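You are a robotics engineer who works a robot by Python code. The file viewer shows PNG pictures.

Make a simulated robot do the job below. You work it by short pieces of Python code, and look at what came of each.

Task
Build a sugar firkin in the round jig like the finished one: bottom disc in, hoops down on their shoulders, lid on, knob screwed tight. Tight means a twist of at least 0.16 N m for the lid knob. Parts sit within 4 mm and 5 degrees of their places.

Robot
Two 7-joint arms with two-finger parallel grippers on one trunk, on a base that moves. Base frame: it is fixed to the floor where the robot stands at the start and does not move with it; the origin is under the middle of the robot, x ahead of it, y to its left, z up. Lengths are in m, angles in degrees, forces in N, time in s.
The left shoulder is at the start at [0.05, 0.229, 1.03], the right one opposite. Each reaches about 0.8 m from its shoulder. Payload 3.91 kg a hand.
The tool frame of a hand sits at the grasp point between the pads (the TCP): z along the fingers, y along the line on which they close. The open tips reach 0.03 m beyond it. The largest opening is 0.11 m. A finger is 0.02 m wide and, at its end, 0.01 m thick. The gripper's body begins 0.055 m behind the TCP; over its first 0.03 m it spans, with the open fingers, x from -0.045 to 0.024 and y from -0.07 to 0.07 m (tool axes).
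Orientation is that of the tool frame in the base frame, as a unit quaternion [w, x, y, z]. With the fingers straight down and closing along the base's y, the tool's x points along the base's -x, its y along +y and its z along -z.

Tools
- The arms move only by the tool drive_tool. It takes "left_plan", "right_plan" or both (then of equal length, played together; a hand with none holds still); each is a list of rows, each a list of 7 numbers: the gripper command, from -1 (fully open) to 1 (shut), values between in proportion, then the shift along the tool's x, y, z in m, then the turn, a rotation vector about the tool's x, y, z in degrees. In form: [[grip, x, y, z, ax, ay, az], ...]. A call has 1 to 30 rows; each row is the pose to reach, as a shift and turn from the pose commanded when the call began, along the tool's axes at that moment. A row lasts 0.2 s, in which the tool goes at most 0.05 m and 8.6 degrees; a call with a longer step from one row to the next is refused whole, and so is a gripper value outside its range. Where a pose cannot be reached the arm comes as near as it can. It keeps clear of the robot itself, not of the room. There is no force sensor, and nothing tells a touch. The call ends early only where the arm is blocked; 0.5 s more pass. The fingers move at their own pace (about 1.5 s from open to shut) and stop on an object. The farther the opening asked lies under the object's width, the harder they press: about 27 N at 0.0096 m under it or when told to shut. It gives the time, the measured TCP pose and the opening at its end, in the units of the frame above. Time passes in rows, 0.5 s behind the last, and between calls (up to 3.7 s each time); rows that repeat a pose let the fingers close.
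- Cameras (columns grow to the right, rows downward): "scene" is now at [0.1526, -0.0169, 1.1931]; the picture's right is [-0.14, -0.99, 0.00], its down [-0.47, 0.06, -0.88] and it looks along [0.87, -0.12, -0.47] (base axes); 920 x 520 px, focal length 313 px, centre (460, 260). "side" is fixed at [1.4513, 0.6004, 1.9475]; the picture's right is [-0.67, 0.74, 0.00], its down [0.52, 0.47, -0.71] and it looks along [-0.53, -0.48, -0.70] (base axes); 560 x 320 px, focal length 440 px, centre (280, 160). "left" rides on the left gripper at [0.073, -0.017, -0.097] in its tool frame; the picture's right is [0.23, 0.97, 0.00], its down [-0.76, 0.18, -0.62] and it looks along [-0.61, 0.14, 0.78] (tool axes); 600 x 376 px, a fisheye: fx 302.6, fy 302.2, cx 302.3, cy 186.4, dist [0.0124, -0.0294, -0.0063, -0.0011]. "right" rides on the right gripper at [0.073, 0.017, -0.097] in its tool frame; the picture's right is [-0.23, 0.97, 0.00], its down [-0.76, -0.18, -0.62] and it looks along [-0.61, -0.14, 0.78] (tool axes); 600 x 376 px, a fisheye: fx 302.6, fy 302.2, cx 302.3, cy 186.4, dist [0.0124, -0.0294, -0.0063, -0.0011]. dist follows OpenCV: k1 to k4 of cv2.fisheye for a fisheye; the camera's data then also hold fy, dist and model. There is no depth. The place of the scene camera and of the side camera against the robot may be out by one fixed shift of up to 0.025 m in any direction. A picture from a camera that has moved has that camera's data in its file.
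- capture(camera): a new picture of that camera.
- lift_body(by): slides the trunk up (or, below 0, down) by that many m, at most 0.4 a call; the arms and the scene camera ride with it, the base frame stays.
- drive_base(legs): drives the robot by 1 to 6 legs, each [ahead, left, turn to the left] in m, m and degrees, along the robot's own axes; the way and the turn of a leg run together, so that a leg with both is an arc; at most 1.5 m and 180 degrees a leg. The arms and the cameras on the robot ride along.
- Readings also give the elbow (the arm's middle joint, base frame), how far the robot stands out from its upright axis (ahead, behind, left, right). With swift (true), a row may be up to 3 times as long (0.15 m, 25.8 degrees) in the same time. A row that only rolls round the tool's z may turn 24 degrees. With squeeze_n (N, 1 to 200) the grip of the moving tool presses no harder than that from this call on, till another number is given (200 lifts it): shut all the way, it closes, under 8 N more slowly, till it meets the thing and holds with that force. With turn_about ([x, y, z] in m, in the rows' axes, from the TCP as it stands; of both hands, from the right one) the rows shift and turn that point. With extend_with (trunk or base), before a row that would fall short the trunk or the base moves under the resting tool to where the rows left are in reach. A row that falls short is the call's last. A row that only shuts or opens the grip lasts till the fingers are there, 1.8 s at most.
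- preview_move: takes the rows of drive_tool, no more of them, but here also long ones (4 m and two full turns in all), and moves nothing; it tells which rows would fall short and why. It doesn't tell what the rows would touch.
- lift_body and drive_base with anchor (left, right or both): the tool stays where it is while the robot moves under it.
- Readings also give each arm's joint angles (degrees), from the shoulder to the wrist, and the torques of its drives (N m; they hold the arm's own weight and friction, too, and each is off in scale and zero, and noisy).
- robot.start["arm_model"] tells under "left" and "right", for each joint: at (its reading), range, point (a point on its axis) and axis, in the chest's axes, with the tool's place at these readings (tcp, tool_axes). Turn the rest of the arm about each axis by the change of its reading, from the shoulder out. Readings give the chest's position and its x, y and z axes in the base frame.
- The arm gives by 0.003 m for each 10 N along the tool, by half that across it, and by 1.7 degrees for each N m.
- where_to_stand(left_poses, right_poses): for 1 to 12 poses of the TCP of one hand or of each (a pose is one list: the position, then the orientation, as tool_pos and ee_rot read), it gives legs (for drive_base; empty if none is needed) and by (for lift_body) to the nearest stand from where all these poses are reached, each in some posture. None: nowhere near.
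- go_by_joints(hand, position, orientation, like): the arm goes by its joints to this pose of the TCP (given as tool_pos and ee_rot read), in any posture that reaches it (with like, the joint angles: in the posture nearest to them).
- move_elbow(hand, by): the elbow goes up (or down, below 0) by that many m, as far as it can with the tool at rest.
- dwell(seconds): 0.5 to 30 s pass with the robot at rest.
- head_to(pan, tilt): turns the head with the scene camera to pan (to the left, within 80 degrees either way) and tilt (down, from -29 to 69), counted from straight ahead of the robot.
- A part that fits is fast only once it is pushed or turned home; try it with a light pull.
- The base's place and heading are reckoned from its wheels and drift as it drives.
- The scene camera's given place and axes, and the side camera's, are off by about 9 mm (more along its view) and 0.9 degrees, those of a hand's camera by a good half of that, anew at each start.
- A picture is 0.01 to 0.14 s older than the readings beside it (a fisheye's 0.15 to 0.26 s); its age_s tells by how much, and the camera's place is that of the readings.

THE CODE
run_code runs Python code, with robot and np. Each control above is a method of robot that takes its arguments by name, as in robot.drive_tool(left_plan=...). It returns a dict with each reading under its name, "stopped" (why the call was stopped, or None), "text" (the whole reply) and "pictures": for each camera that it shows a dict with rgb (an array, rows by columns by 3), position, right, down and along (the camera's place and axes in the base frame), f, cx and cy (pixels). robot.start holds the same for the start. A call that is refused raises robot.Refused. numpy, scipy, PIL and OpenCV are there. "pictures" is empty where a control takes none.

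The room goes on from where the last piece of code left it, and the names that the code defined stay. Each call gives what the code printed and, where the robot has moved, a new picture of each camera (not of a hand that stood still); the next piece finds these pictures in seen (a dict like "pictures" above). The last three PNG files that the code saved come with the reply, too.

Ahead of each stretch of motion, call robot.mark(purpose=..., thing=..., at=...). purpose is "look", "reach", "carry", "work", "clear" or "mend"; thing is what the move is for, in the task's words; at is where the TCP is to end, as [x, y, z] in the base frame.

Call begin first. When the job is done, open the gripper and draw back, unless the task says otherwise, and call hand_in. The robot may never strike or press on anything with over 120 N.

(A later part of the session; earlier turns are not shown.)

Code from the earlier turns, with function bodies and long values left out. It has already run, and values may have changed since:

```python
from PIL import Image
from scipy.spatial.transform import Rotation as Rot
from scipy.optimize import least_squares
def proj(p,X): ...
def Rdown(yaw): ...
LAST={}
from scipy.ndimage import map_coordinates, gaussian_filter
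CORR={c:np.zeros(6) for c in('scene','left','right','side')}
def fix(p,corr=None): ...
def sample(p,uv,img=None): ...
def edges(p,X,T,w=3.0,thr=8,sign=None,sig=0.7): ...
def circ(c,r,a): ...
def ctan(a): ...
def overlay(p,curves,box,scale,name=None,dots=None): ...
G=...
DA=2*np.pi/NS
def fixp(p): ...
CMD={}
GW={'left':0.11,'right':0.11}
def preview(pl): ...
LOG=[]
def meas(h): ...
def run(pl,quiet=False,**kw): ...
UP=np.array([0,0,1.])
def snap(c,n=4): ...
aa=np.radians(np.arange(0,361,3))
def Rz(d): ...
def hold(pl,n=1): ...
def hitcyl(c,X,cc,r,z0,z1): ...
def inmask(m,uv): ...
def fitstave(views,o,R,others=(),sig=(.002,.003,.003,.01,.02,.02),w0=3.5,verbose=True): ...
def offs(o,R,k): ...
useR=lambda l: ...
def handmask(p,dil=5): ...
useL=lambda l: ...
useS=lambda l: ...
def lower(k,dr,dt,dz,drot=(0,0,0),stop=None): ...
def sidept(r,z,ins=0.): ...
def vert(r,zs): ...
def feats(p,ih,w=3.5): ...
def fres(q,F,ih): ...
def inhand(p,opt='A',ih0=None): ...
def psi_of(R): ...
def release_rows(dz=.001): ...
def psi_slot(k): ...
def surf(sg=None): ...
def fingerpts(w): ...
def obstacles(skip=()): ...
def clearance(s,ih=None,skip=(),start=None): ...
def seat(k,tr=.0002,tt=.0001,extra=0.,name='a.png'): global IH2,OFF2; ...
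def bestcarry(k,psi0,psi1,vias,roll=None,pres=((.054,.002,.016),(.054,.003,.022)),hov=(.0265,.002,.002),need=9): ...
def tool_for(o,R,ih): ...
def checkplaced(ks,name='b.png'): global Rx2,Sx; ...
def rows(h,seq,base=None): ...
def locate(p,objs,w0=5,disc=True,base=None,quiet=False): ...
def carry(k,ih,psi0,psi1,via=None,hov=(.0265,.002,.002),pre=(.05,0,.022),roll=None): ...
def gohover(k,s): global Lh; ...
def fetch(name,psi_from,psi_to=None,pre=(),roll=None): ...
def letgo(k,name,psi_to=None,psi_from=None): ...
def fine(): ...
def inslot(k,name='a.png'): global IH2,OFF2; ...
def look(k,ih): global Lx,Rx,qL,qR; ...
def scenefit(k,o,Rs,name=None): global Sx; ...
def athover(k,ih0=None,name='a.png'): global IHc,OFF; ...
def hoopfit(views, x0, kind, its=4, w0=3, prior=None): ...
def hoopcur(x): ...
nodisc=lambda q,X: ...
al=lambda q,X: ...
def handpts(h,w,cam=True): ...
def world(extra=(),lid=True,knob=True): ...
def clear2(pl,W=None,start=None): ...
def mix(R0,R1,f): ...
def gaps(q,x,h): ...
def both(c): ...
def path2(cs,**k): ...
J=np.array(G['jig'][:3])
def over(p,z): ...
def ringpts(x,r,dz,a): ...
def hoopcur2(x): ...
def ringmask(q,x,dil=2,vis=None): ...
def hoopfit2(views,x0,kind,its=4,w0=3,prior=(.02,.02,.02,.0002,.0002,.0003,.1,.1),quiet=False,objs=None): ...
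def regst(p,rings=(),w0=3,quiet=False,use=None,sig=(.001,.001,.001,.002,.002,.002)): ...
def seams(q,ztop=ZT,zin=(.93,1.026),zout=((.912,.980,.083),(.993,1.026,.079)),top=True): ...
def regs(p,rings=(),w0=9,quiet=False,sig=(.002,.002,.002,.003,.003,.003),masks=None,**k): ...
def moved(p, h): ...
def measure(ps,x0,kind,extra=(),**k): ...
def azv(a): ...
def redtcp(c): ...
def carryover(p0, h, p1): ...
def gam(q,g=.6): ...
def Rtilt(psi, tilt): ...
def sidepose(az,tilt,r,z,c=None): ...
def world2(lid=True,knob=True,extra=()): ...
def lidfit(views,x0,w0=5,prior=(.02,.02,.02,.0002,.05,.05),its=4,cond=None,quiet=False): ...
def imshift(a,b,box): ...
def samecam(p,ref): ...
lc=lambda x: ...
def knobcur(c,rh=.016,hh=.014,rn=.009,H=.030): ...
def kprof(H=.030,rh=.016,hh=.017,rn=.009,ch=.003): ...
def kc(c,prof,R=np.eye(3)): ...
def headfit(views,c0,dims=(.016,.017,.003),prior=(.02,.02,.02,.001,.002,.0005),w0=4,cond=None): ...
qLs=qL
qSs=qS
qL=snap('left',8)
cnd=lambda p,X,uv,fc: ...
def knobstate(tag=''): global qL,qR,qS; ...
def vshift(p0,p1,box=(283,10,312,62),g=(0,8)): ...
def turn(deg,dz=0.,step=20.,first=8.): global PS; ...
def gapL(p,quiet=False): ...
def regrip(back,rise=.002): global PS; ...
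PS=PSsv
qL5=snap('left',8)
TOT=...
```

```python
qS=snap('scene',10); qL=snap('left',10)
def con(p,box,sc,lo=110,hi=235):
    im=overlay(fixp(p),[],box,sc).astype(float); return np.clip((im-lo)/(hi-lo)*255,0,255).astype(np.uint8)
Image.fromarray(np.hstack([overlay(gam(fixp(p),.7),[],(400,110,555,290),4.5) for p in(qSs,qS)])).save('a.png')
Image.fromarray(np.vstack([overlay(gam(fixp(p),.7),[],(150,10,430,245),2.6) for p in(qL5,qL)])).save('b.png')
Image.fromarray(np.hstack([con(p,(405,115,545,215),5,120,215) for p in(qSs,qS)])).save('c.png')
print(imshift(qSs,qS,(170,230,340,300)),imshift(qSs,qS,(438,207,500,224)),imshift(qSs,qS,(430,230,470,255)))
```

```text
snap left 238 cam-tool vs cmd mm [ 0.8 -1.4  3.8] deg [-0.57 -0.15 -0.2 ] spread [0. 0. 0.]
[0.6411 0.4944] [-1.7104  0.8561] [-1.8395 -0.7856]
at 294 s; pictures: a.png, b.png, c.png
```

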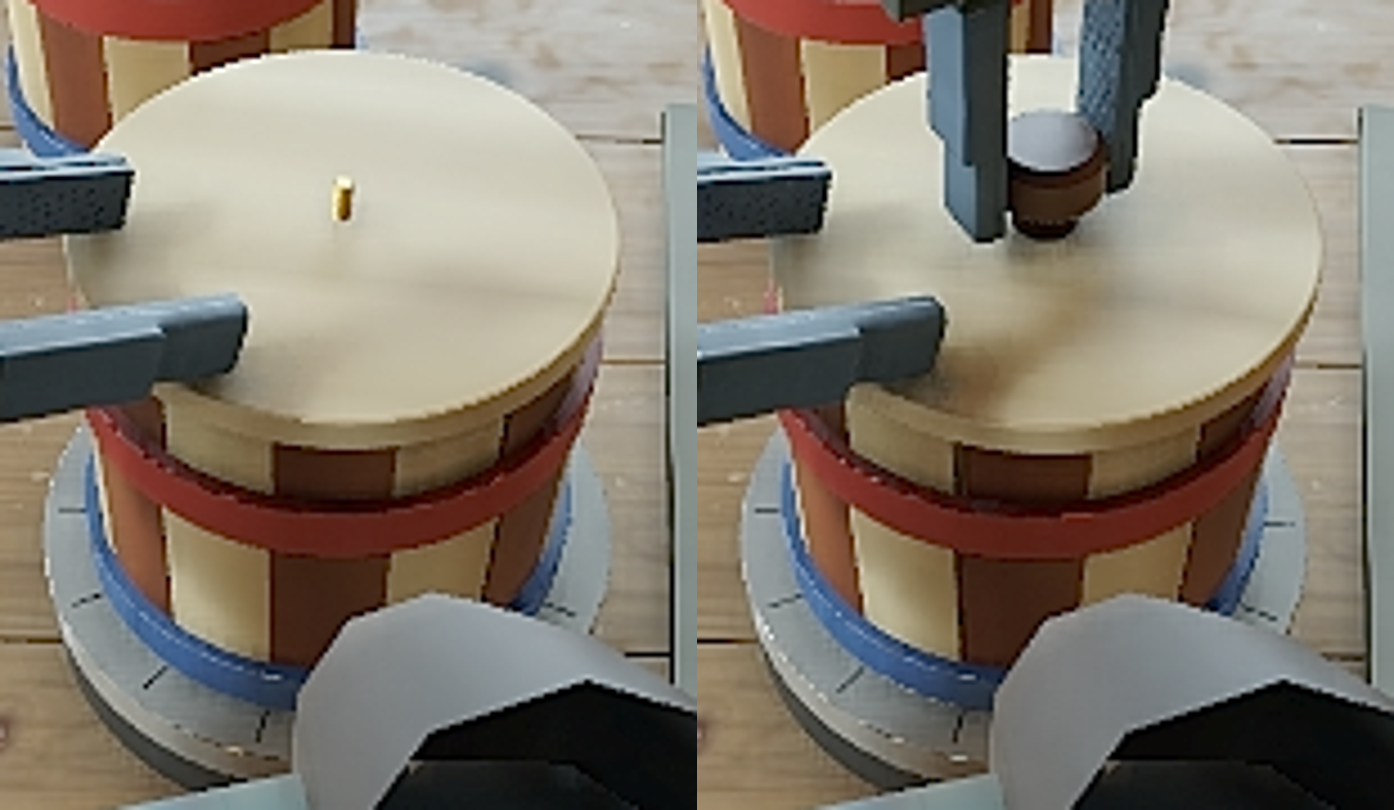

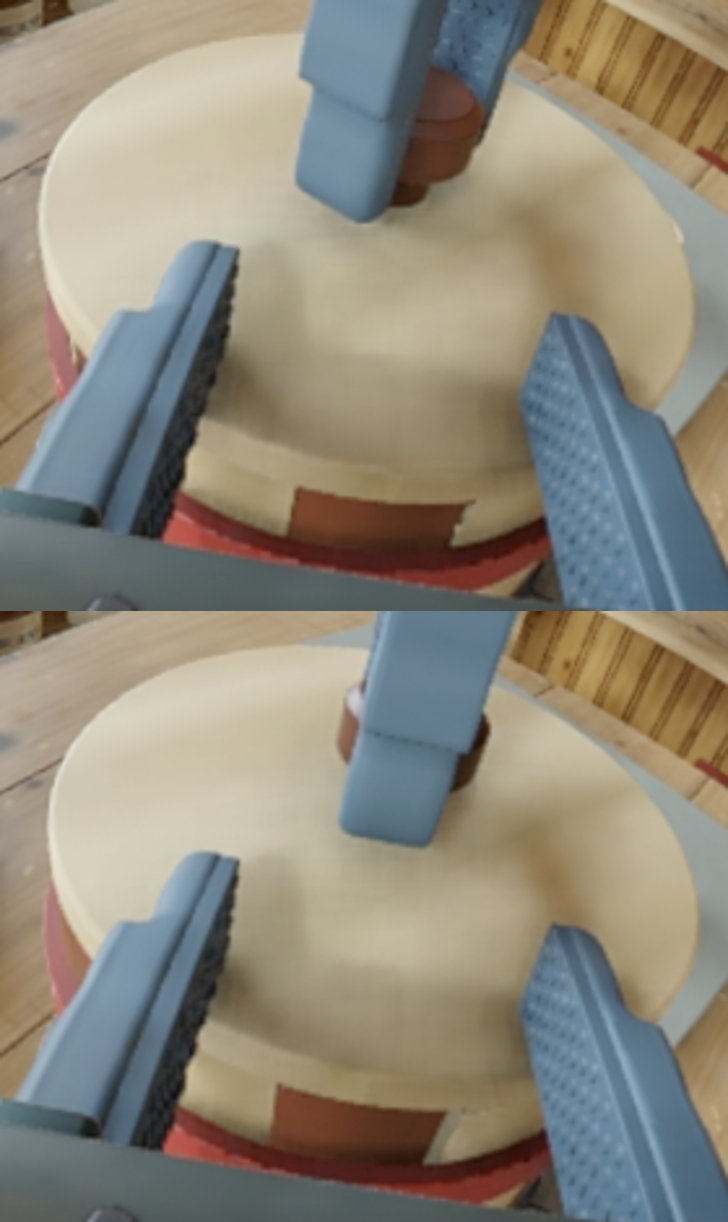

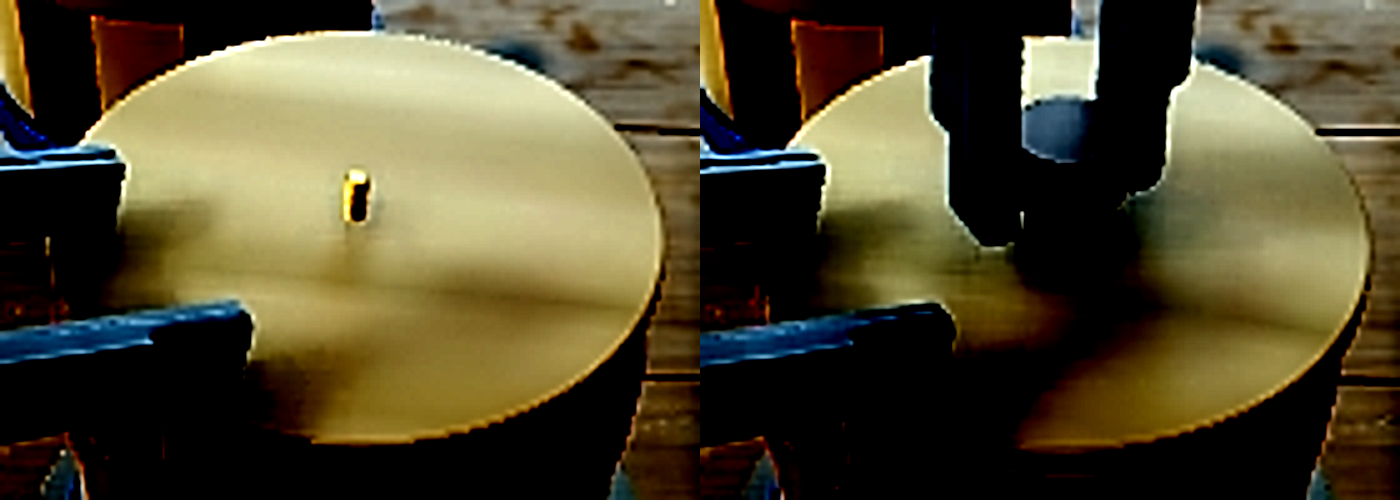

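```python
def regjig(p,w0=4,ticks=True,sig=(.002,.002,.002,.003,.003,.003),extra=None):
    """register to the jig's outer ring edge and tick marks only"""
    x=np.zeros(6); a=np.radians(np.arange(0,360,1.5)); m=handmask(p,2); im=gaussian_filter(p['rgb'].astype(float),(.5,.5,0))
    for it,w in enumerate((w0,2,1.5)):
        q=fix(p,CORR[p['cam']]+x); C=q['position']
        vis=lambda X:~hitcyl(C,X,J,.0905,J[2],.926)&~hitcyl(C,X,J,.087,J[2],1.043)
        X=circ(J,G['jigr'][0],a); uv,n,ok=edges(q,X,ctan(a),w,8); fc=((C-X)[:,:2]*(X-J)[:,:2]).sum(1)/.1078/np.linalg.norm(C-X,axis=1)
        ok&=vis(X)&~inmask(m,uv)&(fc<.15); XS=[X[ok]];UV=[uv[ok]];NN=[n[ok]];WW=[np.full(ok.sum(),.75)]; nt=0
        for k in range(14):
            ak=G['phi'][0]+(k+.5)*DA; nr=np.array([np.cos(ak),np.sin(ak),0]); Xl=J+np.linspace(.094,.1015,10)[:,None]*nr; ul=proj(q,Xl); d=ul[-1]-ul[0]; d/=np.linalg.norm(d); n=np.array([d[1],-d[0]])
            v=vis(Xl)&~inmask(m,ul)&(ul[:,0]>5)&(ul[:,0]<m.shape[1]-5)&(ul[:,1]>3)&(ul[:,1]<m.shape[0]-4)
            if v.sum()<5: continue
            ul=ul[v]; s=np.linspace(-3.5,3.5,71); pr=sample(q,ul[:,None]+s[None,:,None]*n,im).mean((0,2)); b=np.linspace(pr[:6].mean(),pr[-6:].mean(),71); dd=b-pr
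            if dd.max()<6 or abs(b[0]-b[-1])>25 or not 8<dd.argmax()<62: continue
            ww=np.maximum(dd-.4*dd.max(),0); XS.append(Xl[v].mean(0)[None]);UV.append((ul.mean(0)+n*(ww@s/ww.sum()))[None]);NN.append(n[None]);WW.append([.15]); nt+=1
        X,uv,n,ww=map(np.concatenate,(XS,UV,NN,WW))
        s=least_squares(lambda x:np.r_[((proj(fix(p,CORR[p['cam']]+x),X)-uv)*n).sum(1)/ww,x/sig],x,loss='cauchy',f_scale=2,x_scale=.001); x=s.x
    p['dp']=x; p['dots']=uv; print('regjig',p['cam'],len(X),'ticks',nt,'med %.2f'%np.median(np.abs(s.fun[:-6]*ww)),np.round(x*1e3,1)); return fixp(p)
def seamoff(p,levels=((.932,.950,.083),(.962,.980,.083),(1.012,1.024,.079)),minf=.25):
    q=fixp(p); m=handmask(p,2); out={}
    for k in range(14):
        a=G['phi'][0]+(k+.5)*DA; n=np.array([np.cos(a),np.sin(a),0]); t=np.array([-n[1],n[0],0]); row=[]
        for z0,z1,r in levels:
            P=np.r_[J[:2],0]+r*n+np.linspace(z0,z1,5)[:,None]*UP; D=q['position']-P
            if (D@n/np.linalg.norm(D,axis=1)).min()<minf: row.append(None); continue
            s=np.arange(-.009,.0091,.0002); U=proj(q,(P[:,None]+s[None,:,None]*t-(s*s/2/r)[None,:,None]*n).reshape(-1,3))
            if inmask(m,U).mean()>.05 or U.min()<2: row.append(None); continue
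            pr=sample(q,U.reshape(5,-1,2),gaussian_filter(p['rgb'].astype(float),(.4,.4,0)))[...,1].mean(0); lo,hi=pr[:8].mean(),pr[-8:].mean()
            if abs(hi-lo)<15 or (hi>lo)!=(k%2==1): row.append(None); continue
            f=np.clip((pr-lo)/(hi-lo),0,1); row.append(round(float((s[-1]-f.sum()*.0002)*1e3),1))
        if any(r is not None for r in row): print('  seam',k,'|',(k+1)%14,row)
for p in(qSs,qS):
    p['boxes']=[(330,120,460,205)]; regjig(p); seamoff(p)
qD=snap('side',12)
overlay(gam(fixp(qS),.7),[np.array([np.r_[J[:2],z]+r*azv(np.degrees(G['phi'][0]+(k+.5)*DA)) for z,r in((1.03,.079),(.987,.079),(.987,.083),(.925,.083),(.902,.09),(.902,.104))]) for k in range(4,11)]+[circ([J[0],J[1],1.042],.081,aa)],(400,110,555,290),5.5,'a.png');
```

```text
regjig scene 73 ticks 5 med 0.17 [-0.5 -0.4  1.5 -0.4  1.2  3. ]
  seam 5 | 6 [-0.4, -0.2, None]
  seam 6 | 7 [-1.4, -0.7, -0.5]
  seam 7 | 8 [None, None, -0.1]
  seam 8 | 9 [None, -1.4, -1.2]
regjig scene 73 ticks 6 med 0.16 [-0.7 -0.2  0.6 -0.2  1.8  1.2]
  seam 5 | 6 [-3.8, -5.1, None]
  seam 6 | 7 [-3.0, -3.5, -4.3]
  seam 7 | 8 [None, None, -0.1]
  seam 8 | 9 [None, -1.1, -0.7]
at 294 s; pictures: a.png
```

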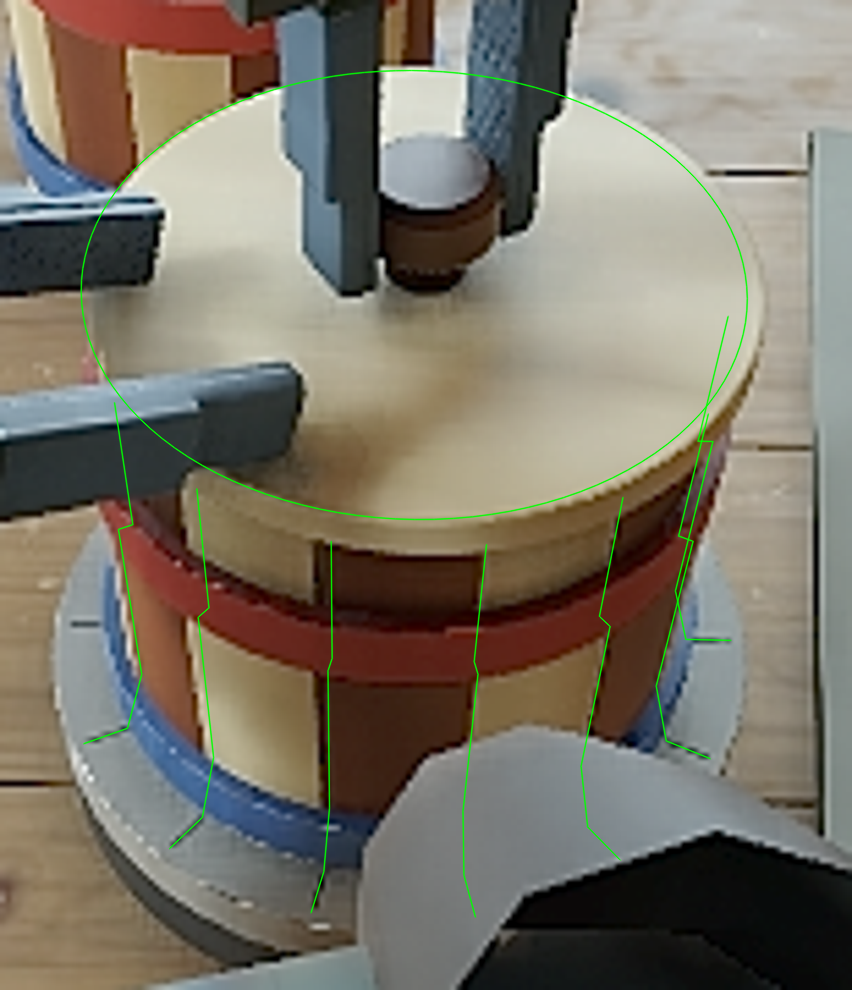

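```python
qL6=qL; qS6=qS
def leftarc(deg,P,n,dz=0.,d=(0,0,0)):
    p,R=CMD['left']; P=np.r_[P[:2],p[2]]
    return [(P+Rz(deg*f)@(p-P)+f*np.array(d)-dz*UP,Rz(deg*f)@R,GW['left']) for f in np.linspace(0,1,n+1)[1:]]
pL,RL_=CMD['left']; pr,Rr_=CMD['right']
sl=[(pL-.002*UP,RL_,GW['left']),(pL-.004*UP,RL_,GW['left']),(pL-.004*UP,RL_,GW['left'])]+leftarc(4.2,J+.022*azv(120),5,.004)
sr=[(pr,Rr_,0.)]*3+[(pr+f*.0012*azv(25),Rr_,0.) for f in np.linspace(.2,1,5)]
pl=hold({'left':sl,'right':sr},1)
r=preview(pl); assert 'every row' in r['text']
robot.mark(purpose='work',thing='knob',at=[float(x) for x in sr[-1][0]])
run(pl,squeeze_n=22)
print('R',LAST['right_joint torques'],'L',LAST['left_joint torques'])
qS=snap('scene',10); qL=snap('left',10); qR=snap('right',6)
qS['boxes']=[(330,120,460,205)]; regjig(qS); seamoff(qS)
Image.fromarray(np.hstack([overlay(gam(fixp(p),.7),[],(400,110,555,290),4.5) for p in(qS6,qS)])).save('a.png')
Image.fromarray(np.vstack([overlay(gam(fixp(p),.7),[],(150,10,430,245),2.6) for p in(qL6,qL)])).save('b.png')
```

```text
9 rows: every row is in reach
left t 296.5 pos [ 0.6861 -0.1635  1.064 ] err mm [-1.6 -0.4  7.7] rot [-0.95 -0.38 -0.58] w 0.0565 q [  53   60  -71  136 -150   25   40]
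right t 296.5 pos [ 0.7237 -0.2427  1.0811] err mm [ 0.4 -0.8  0.4] rot [-0.38  0.17  0.45] w 0.0327 q [ 115   14 -111   91  -65   77   41]
R [14.07, 0.79, 7.35, -2.36, 0.0, -0.82, 0.25] L [3.14, 4.1, 1.44, 0.61, 0.3, 1.56, -0.29]
snap left 241 cam-tool vs cmd mm [-1.1 -1.5  6.8] deg [-1.13 -0.47 -0.54] spread [0. 0. 0.]
snap right 242 cam-tool vs cmd mm [-0.1 -0.7 -0.7] deg [-0.24  0.17  0.41] spread [0. 0. 0.]
regjig scene 74 ticks 6 med 0.18 [-0.6 -0.4  1.1 -0.4  1.6  0.6]
  seam 5 | 6 [-3.5, -4.8, None]
  seam 6 | 7 [-2.9, -2.9, -3.3]
  seam 7 | 8 [None, None, -0.1]
  seam 8 | 9 [None, -0.9, -0.5]
at 297 s; pictures: scene, left, side, a.png, b.png
```

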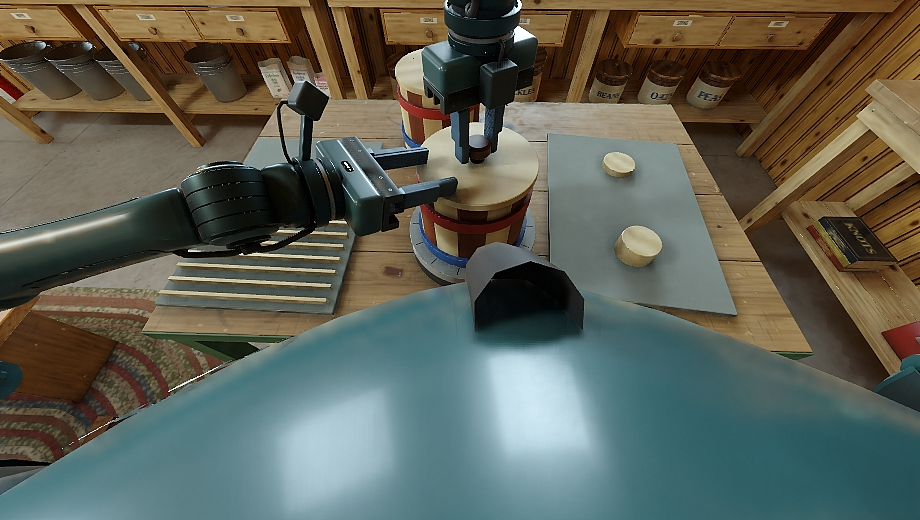

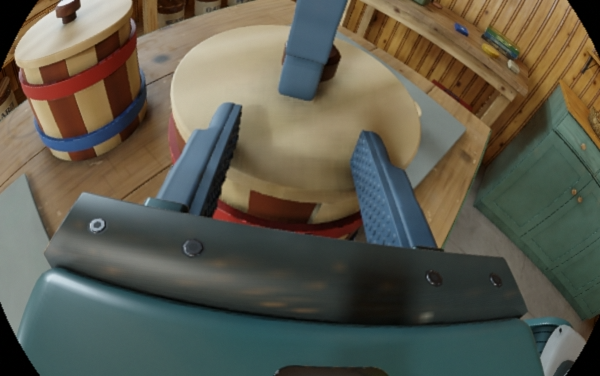

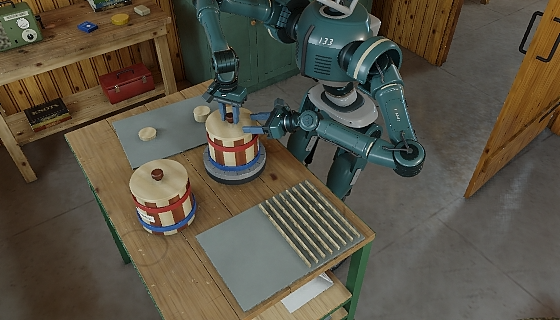

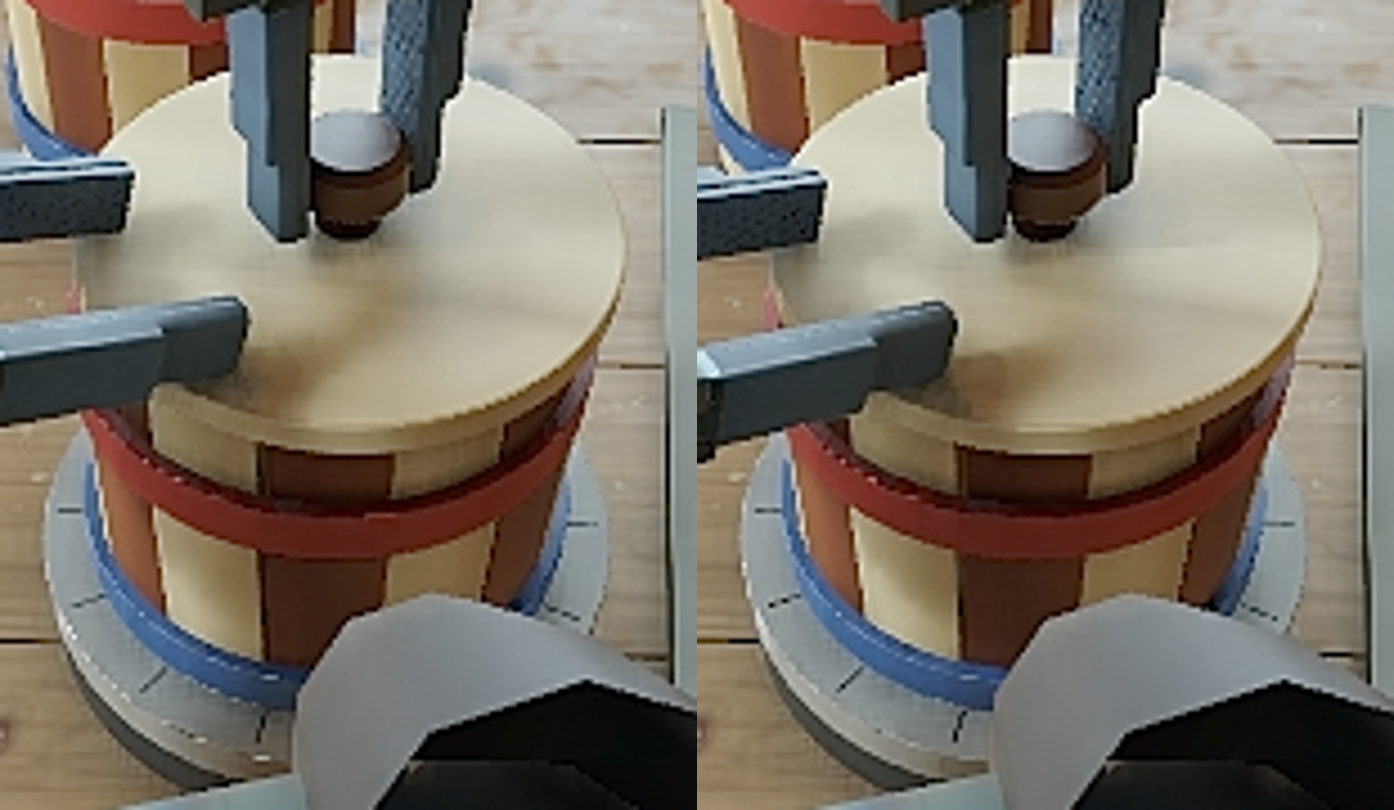

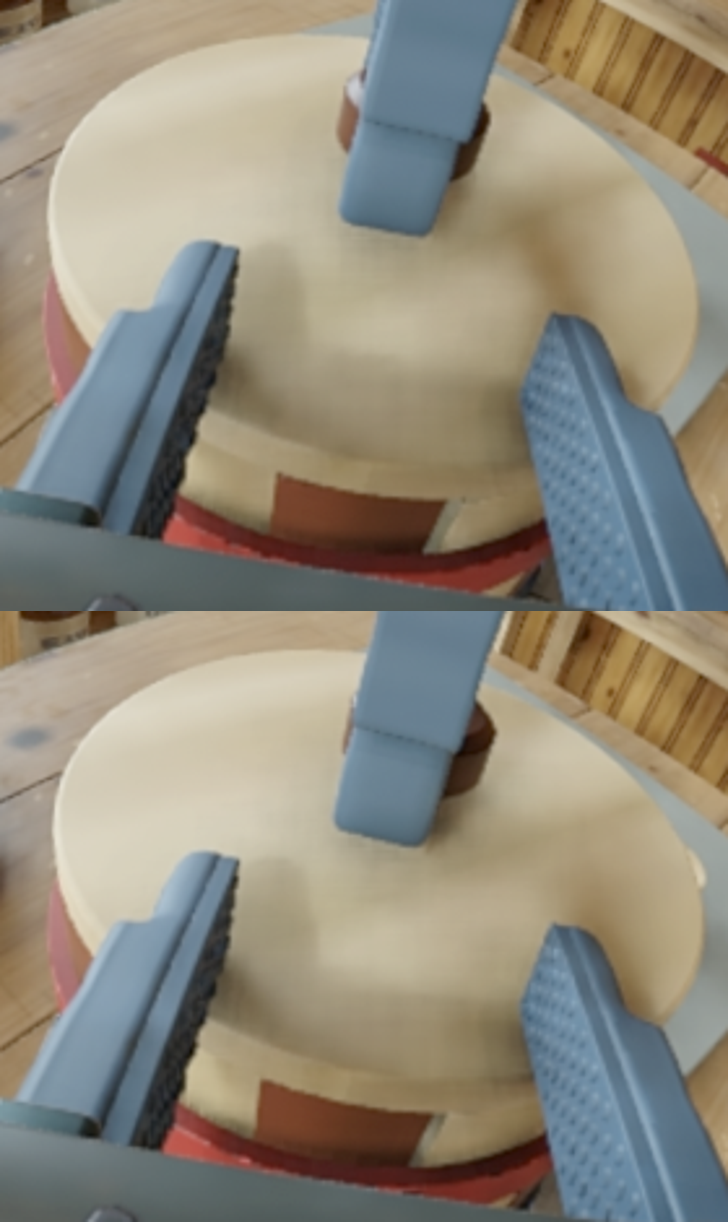

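```python
def duo(deg,dl,n=3,hold_=1):
    global PS
    pL,RL_=CMD['left']; pr=CMD['right'][0]; f=np.linspace(0,1,n+1)[1:]
    pl={'left':[(pL+min(1,1.5*g)*np.array(dl),RL_,GW['left']) for g in f],'right':[(pr,Rdown(PS-deg*g),GW['right']) for g in f]}; PS-=deg
    return hold(pl,hold_) if hold_ else pl
def look2(prevS,prevL):
    global qS,qL,qR
    print('R',LAST['right_joint torques'],'L',LAST['left_joint torques'])
    qS=snap('scene',10); qL=snap('left',10); qR=snap('right',6)
    qS['boxes']=[(330,120,460,205)]; regjig(qS); seamoff(qS)
    Image.fromarray(np.hstack([overlay(gam(fixp(p),.7),[],(400,110,555,290),4.5) for p in(prevS,qS)])).save('a.png')
    Image.fromarray(np.vstack([overlay(gam(fixp(p),.7),[],(150,10,430,245),2.6) for p in(prevL,qL)])).save('b.png')
qS7,qL7,qR7=qS,qL,qR
run(duo(12,.0025*azv(203)))
look2(qS7,qL7)
Image.fromarray(np.hstack([overlay(gam(fixp(p),.6),[],(235,110,365,220),5) for p in(qR7,qR)])).save('c.png')
```

```text
left t 297.5 pos [ 0.6834 -0.1667  1.0637] err mm [-2.  -2.6  7.4] rot [-1.08 -0.3  -0.55] w 0.0565 q [  52   59  -71  136 -151   26   40]
right t 297.5 pos [ 0.7236 -0.2426  1.0813] err mm [ 0.3 -0.7  0.6] rot [-0.25  0.33  0.34] w 0.0327 q [ 116   14 -112   91  -64   76   52]
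R [14.66, 0.39, 6.61, -2.15, 0.3, -0.82, 0.4] L [3.6, 5.07, 1.34, 0.74, 0.37, 1.46, -0.33]
snap left 244 cam-tool vs cmd mm [-1.1 -0.7  7.3] deg [-0.99 -0.37 -0.33] spread [0. 0. 0.]
snap right 245 cam-tool vs cmd mm [ 1.4 -0.2  0.3] deg [-0.16  0.31  0.39] spread [0. 0. 0.]
regjig scene 73 ticks 6 med 0.21 [-0.6 -0.5  1.2 -0.6  1.5  0.8]
  seam 5 | 6 [-4.4, -5.6, None]
  seam 6 | 7 [-3.2, -4.0, -4.0]
  seam 7 | 8 [None, None, -0.3]
  seam 8 | 9 [None, -1.0, -0.7]
at 297 s; pictures: scene, right, side, a.png, b.png, c.png
```

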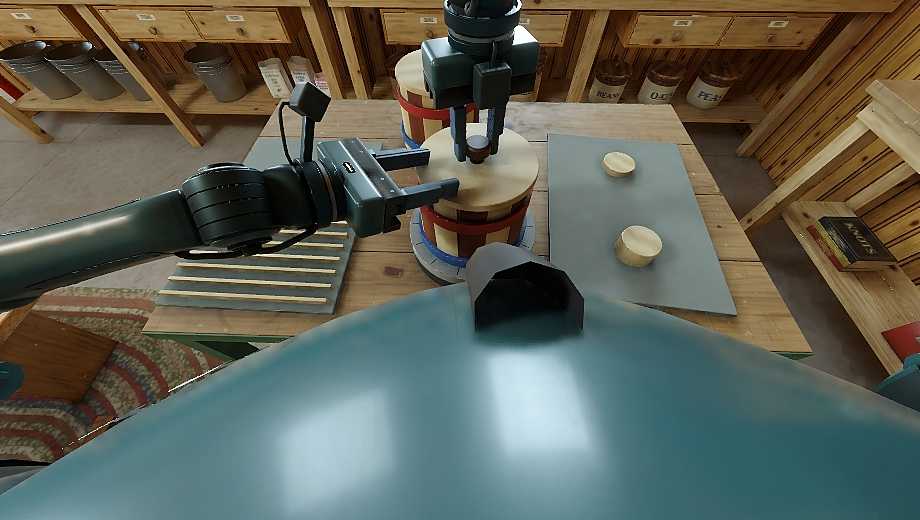

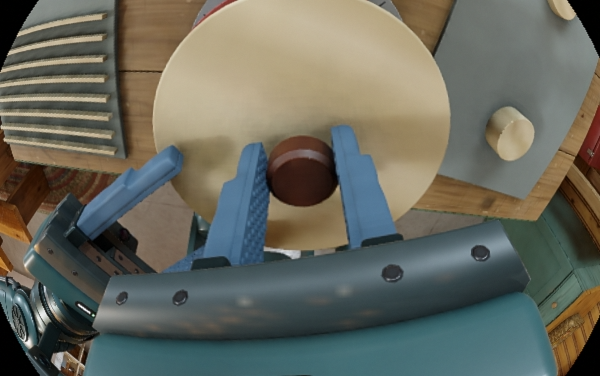

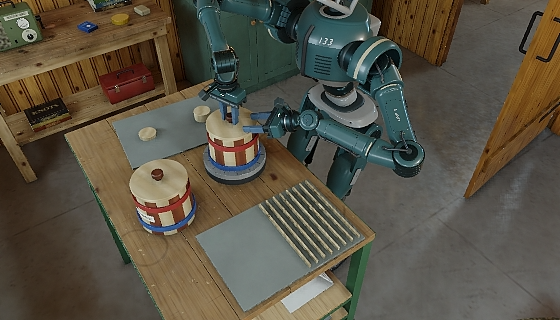

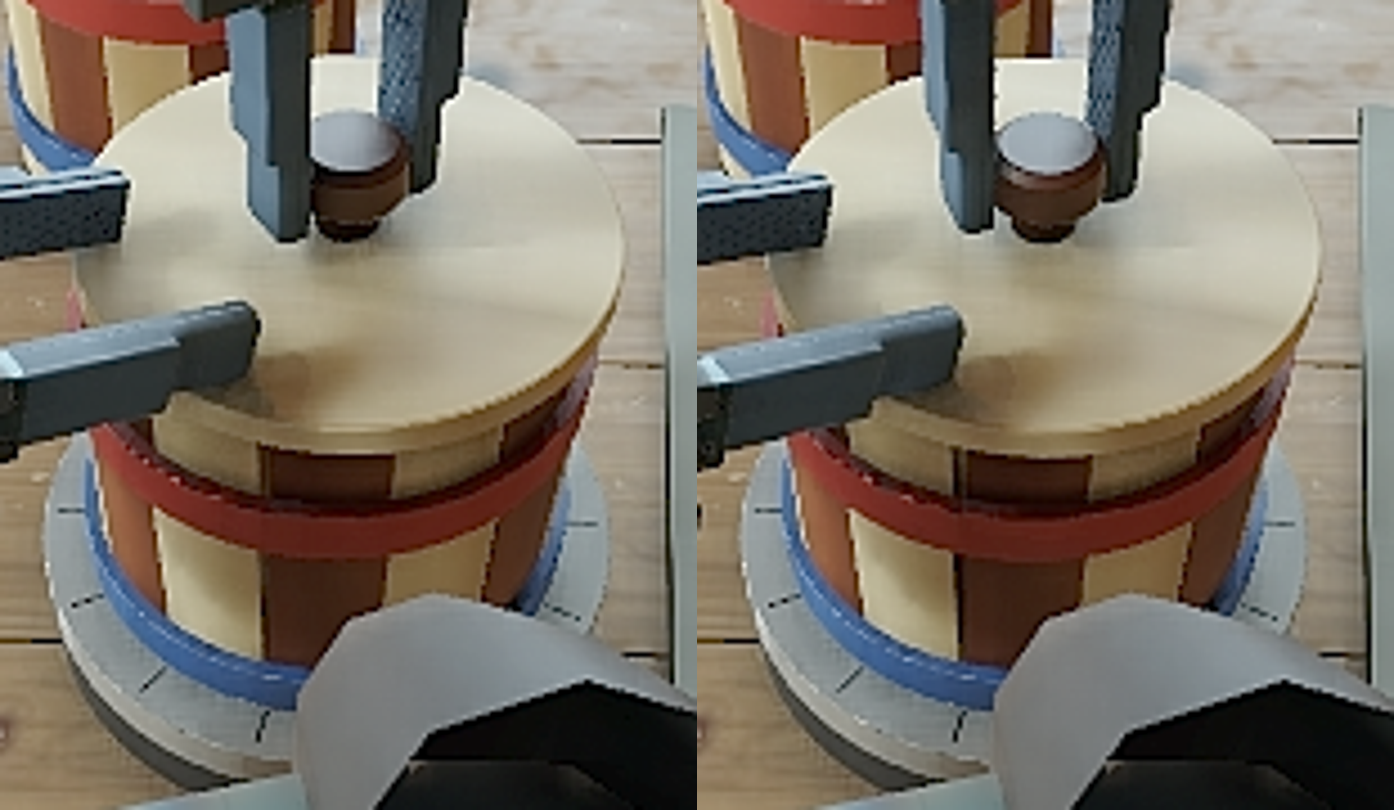

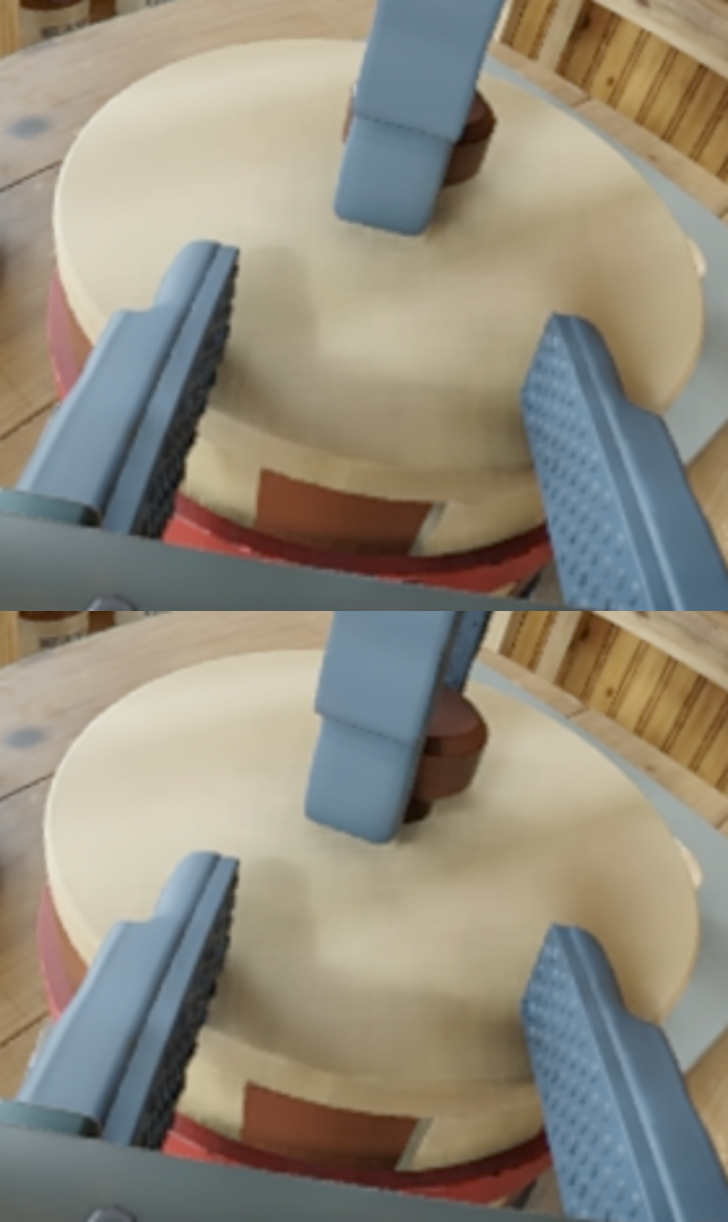

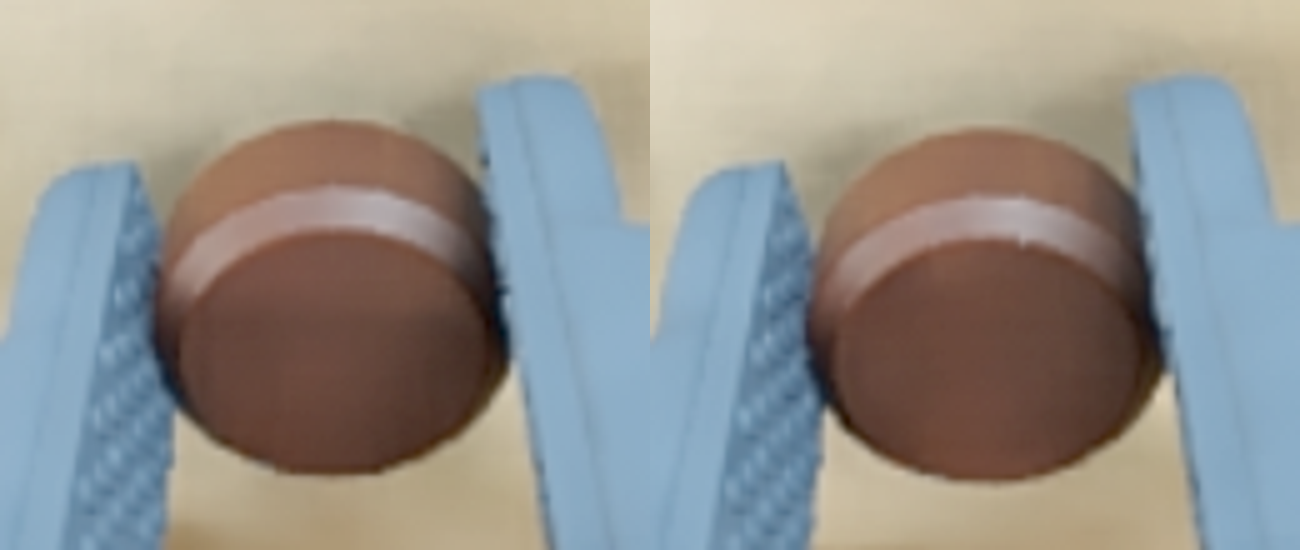

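```python
qD=snap('side',16)
_hm0=handmask
def handmask(p,dil=5):
    if p['cam']=='side':
        m=np.zeros(p['rgb'].shape[:2],bool)
        for b in p.get('boxes',[]): m[b[1]:b[3],b[0]:b[2]]=True
        return m
    return _hm0(p,dil)
qD['boxes']=[(238,108,300,138)]
regjig(qD,w0=2,sig=(.003,.003,.003,.003,.003,.003)); seamoff(qD)
sl_=[np.array([np.r_[J[:2],z]+r*azv(np.degrees(G['phi'][0]+(k+.5)*DA)) for z,r in((1.03,.079),(.987,.079),(.987,.083),(.925,.083),(.902,.09),(.902,.104))]) for k in range(-1,6)]
overlay(fixp(qD),sl_+[circ([J[0],J[1],1.042],.081,aa),circ(J,.1078,aa)],(195,95,280,185),11,'a.png');overlay(fixp(qD),[],(195,95,280,185),11,'b.png');
print([ (l['time_s'],l['right_joint torques'][6],round(l['right_joint angles'][6])) for c,l in LOG[-40:]])
```

```text
regjig side 69 ticks 7 med 0.18 [-1.5  1.2  1.7 -0.8  0.9  5.2]
  seam 0 | 1 [0.3, 1.3, 1.8]
  seam 1 | 2 [-1.4, -1.1, -0.3]
  seam 2 | 3 [-0.9, -1.1, -0.1]
  seam 3 | 4 [-1.9, -2.0, -2.4]
  seam 4 | 5 [-2.3, -1.3, None]
[(202.9, 0.08, -122), (205.3, 0.18, -117), (210.5, 0.17, -82), (212.1, 0.17, -83), (213.7, 0.23, -84), (215.9, 0.17, -87), (216.5, 0.13, -87), (220.0, 0.16, -112), (221.6, 0.08, -112), (222.8, 0.08, -112), (226.4, 0.09, -111), (227.9, 0.09, -111), (229.0, 0.11, -111), (230.0, 0.12, -111), (233.7, 0.1, -135), (234.9, 0.11, -136), (236.3, 0.07, -132), (240.2, 0.05, -78), (241.3, 0.15, -77), (242.2, 0.12, -77), (246.0, 0.15, -153), (248.7, 0.15, -154), (252.3, 0.11, -160), (253.4, 0.1, -159), (254.1, 0.11, -159), (256.6, 0.17, 12), (258.6, 0.2, 149), (263.6, 0.09, -157), (267.5, 0.19, 151), (272.5, 0.06, -163), (276.1, 0.19, 158), (281.3, 0.16, -160), (283.0, 0.05, -50), (284.8, 0.18, 58), (286.3, 0.19, 160), (291.1, 0.08, -105), (293.0, 0.18, -17), (294.3, 0.34, 41), (296.5, 0.25, 41),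 (297.5, 0.4, 52)]
at 297 s; pictures: a.png, b.png
```

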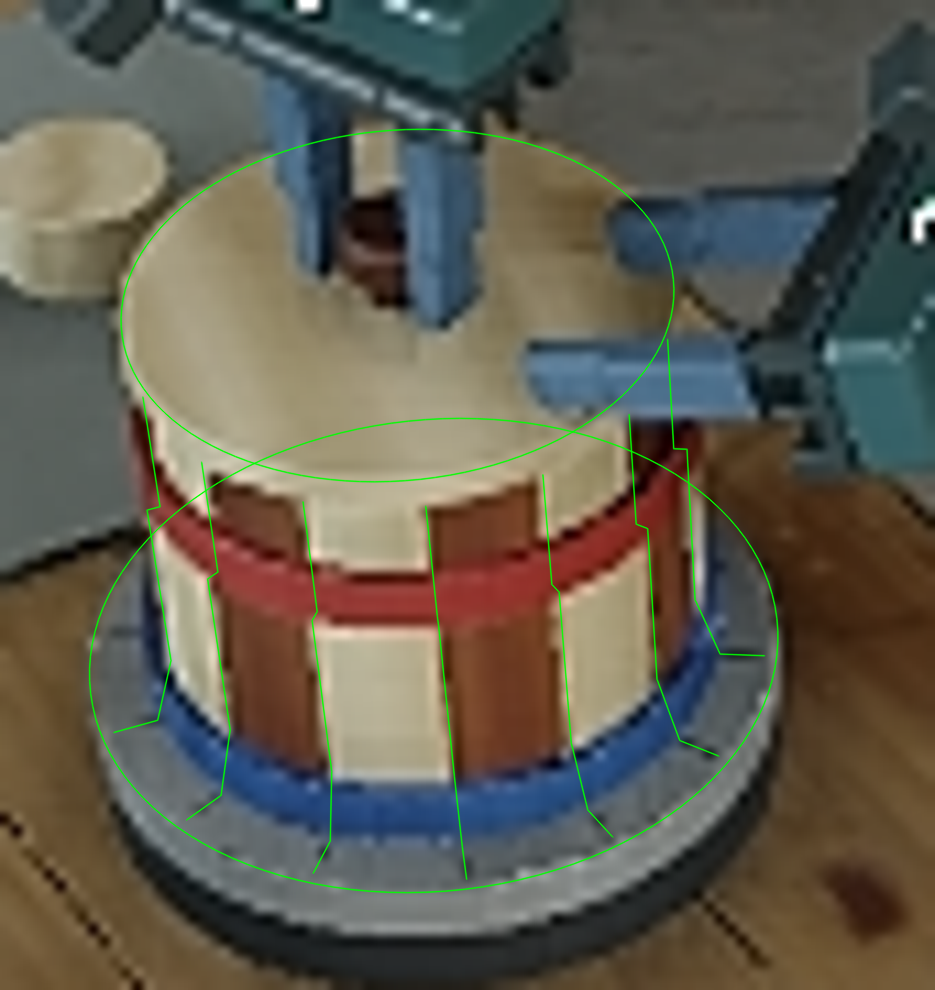

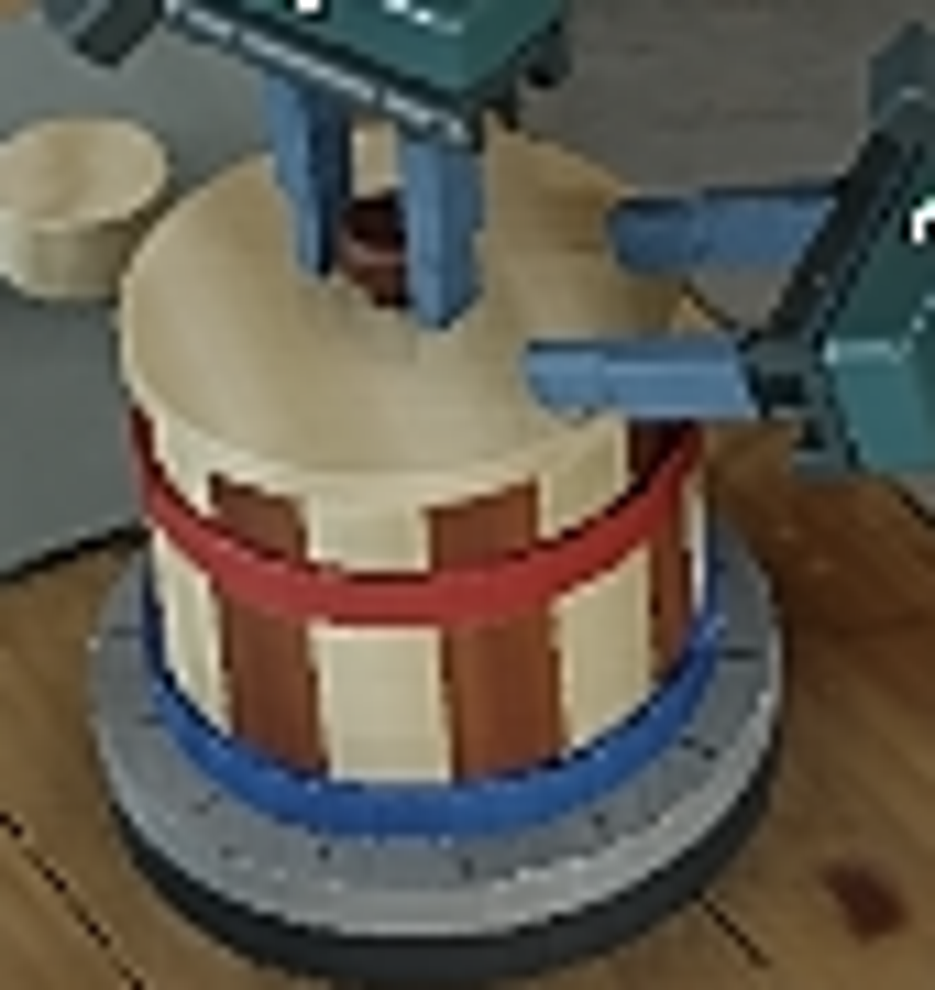

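```python
qS8,qL8,qR8=qS,qL,qR
pL,RL_=CMD['left']; pr,Rr_=CMD['right']
pre={'left':[(pL-.002*UP,RL_,GW['left'])]*2,'right':[(pr,Rr_,0.)]*2}
CMD['left']=[pL-.002*UP,RL_]; pl=duo(12,.001*azv(203)); CMD['left']=[pL,RL_]
run({h:pre[h]+pl[h] for h in pl},squeeze_n=200)
look2(qS8,qL8)
Image.fromarray(np.hstack([overlay(gam(fixp(p),.6),[],(235,110,365,220),5) for p in(qR8,qR)])).save('c.png')
```

```text
left t 298.8 pos [ 0.6847 -0.1665  1.064 ] err mm [ 0.2 -2.   9.7] rot [-1.55 -0.56 -0.63] w 0.0565 q [  52   59  -71  136 -152   26   40]
right t 298.8 pos [ 0.7243 -0.2427  1.0817] err mm [ 1.  -0.8  1. ] rot [-0.11  0.    0.41] w 0.0321 q [ 117   13 -113   91  -63   75   64]
R [13.84, 0.53, 7.31, -1.25, 0.76, -0.81, 0.51] L [2.18, 4.96, -0.32, -0.36, 0.47, 2.12, -0.33]
snap left 248 cam-tool vs cmd mm [-0.8 -2.2  8. ] deg [-1.43 -0.65 -0.63] spread [0. 0. 0.]
snap right 249 cam-tool vs cmd mm [ 0.7 -1.1  1.2] deg [-0.15 -0.03  0.45] spread [0. 0. 0.]
regjig scene 71 ticks 6 med 0.14 [-1.  -0.2  0.9 -0.1  2.4  0.6]
  seam 5 | 6 [-4.7, -6.7, None]
  seam 6 | 7 [-3.6, -4.3, -4.1]
  seam 7 | 8 [None, None, -0.7]
  seam 8 | 9 [None, -0.3, None]
at 299 s; pictures: scene, right, side, a.png, b.png, c.png
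```

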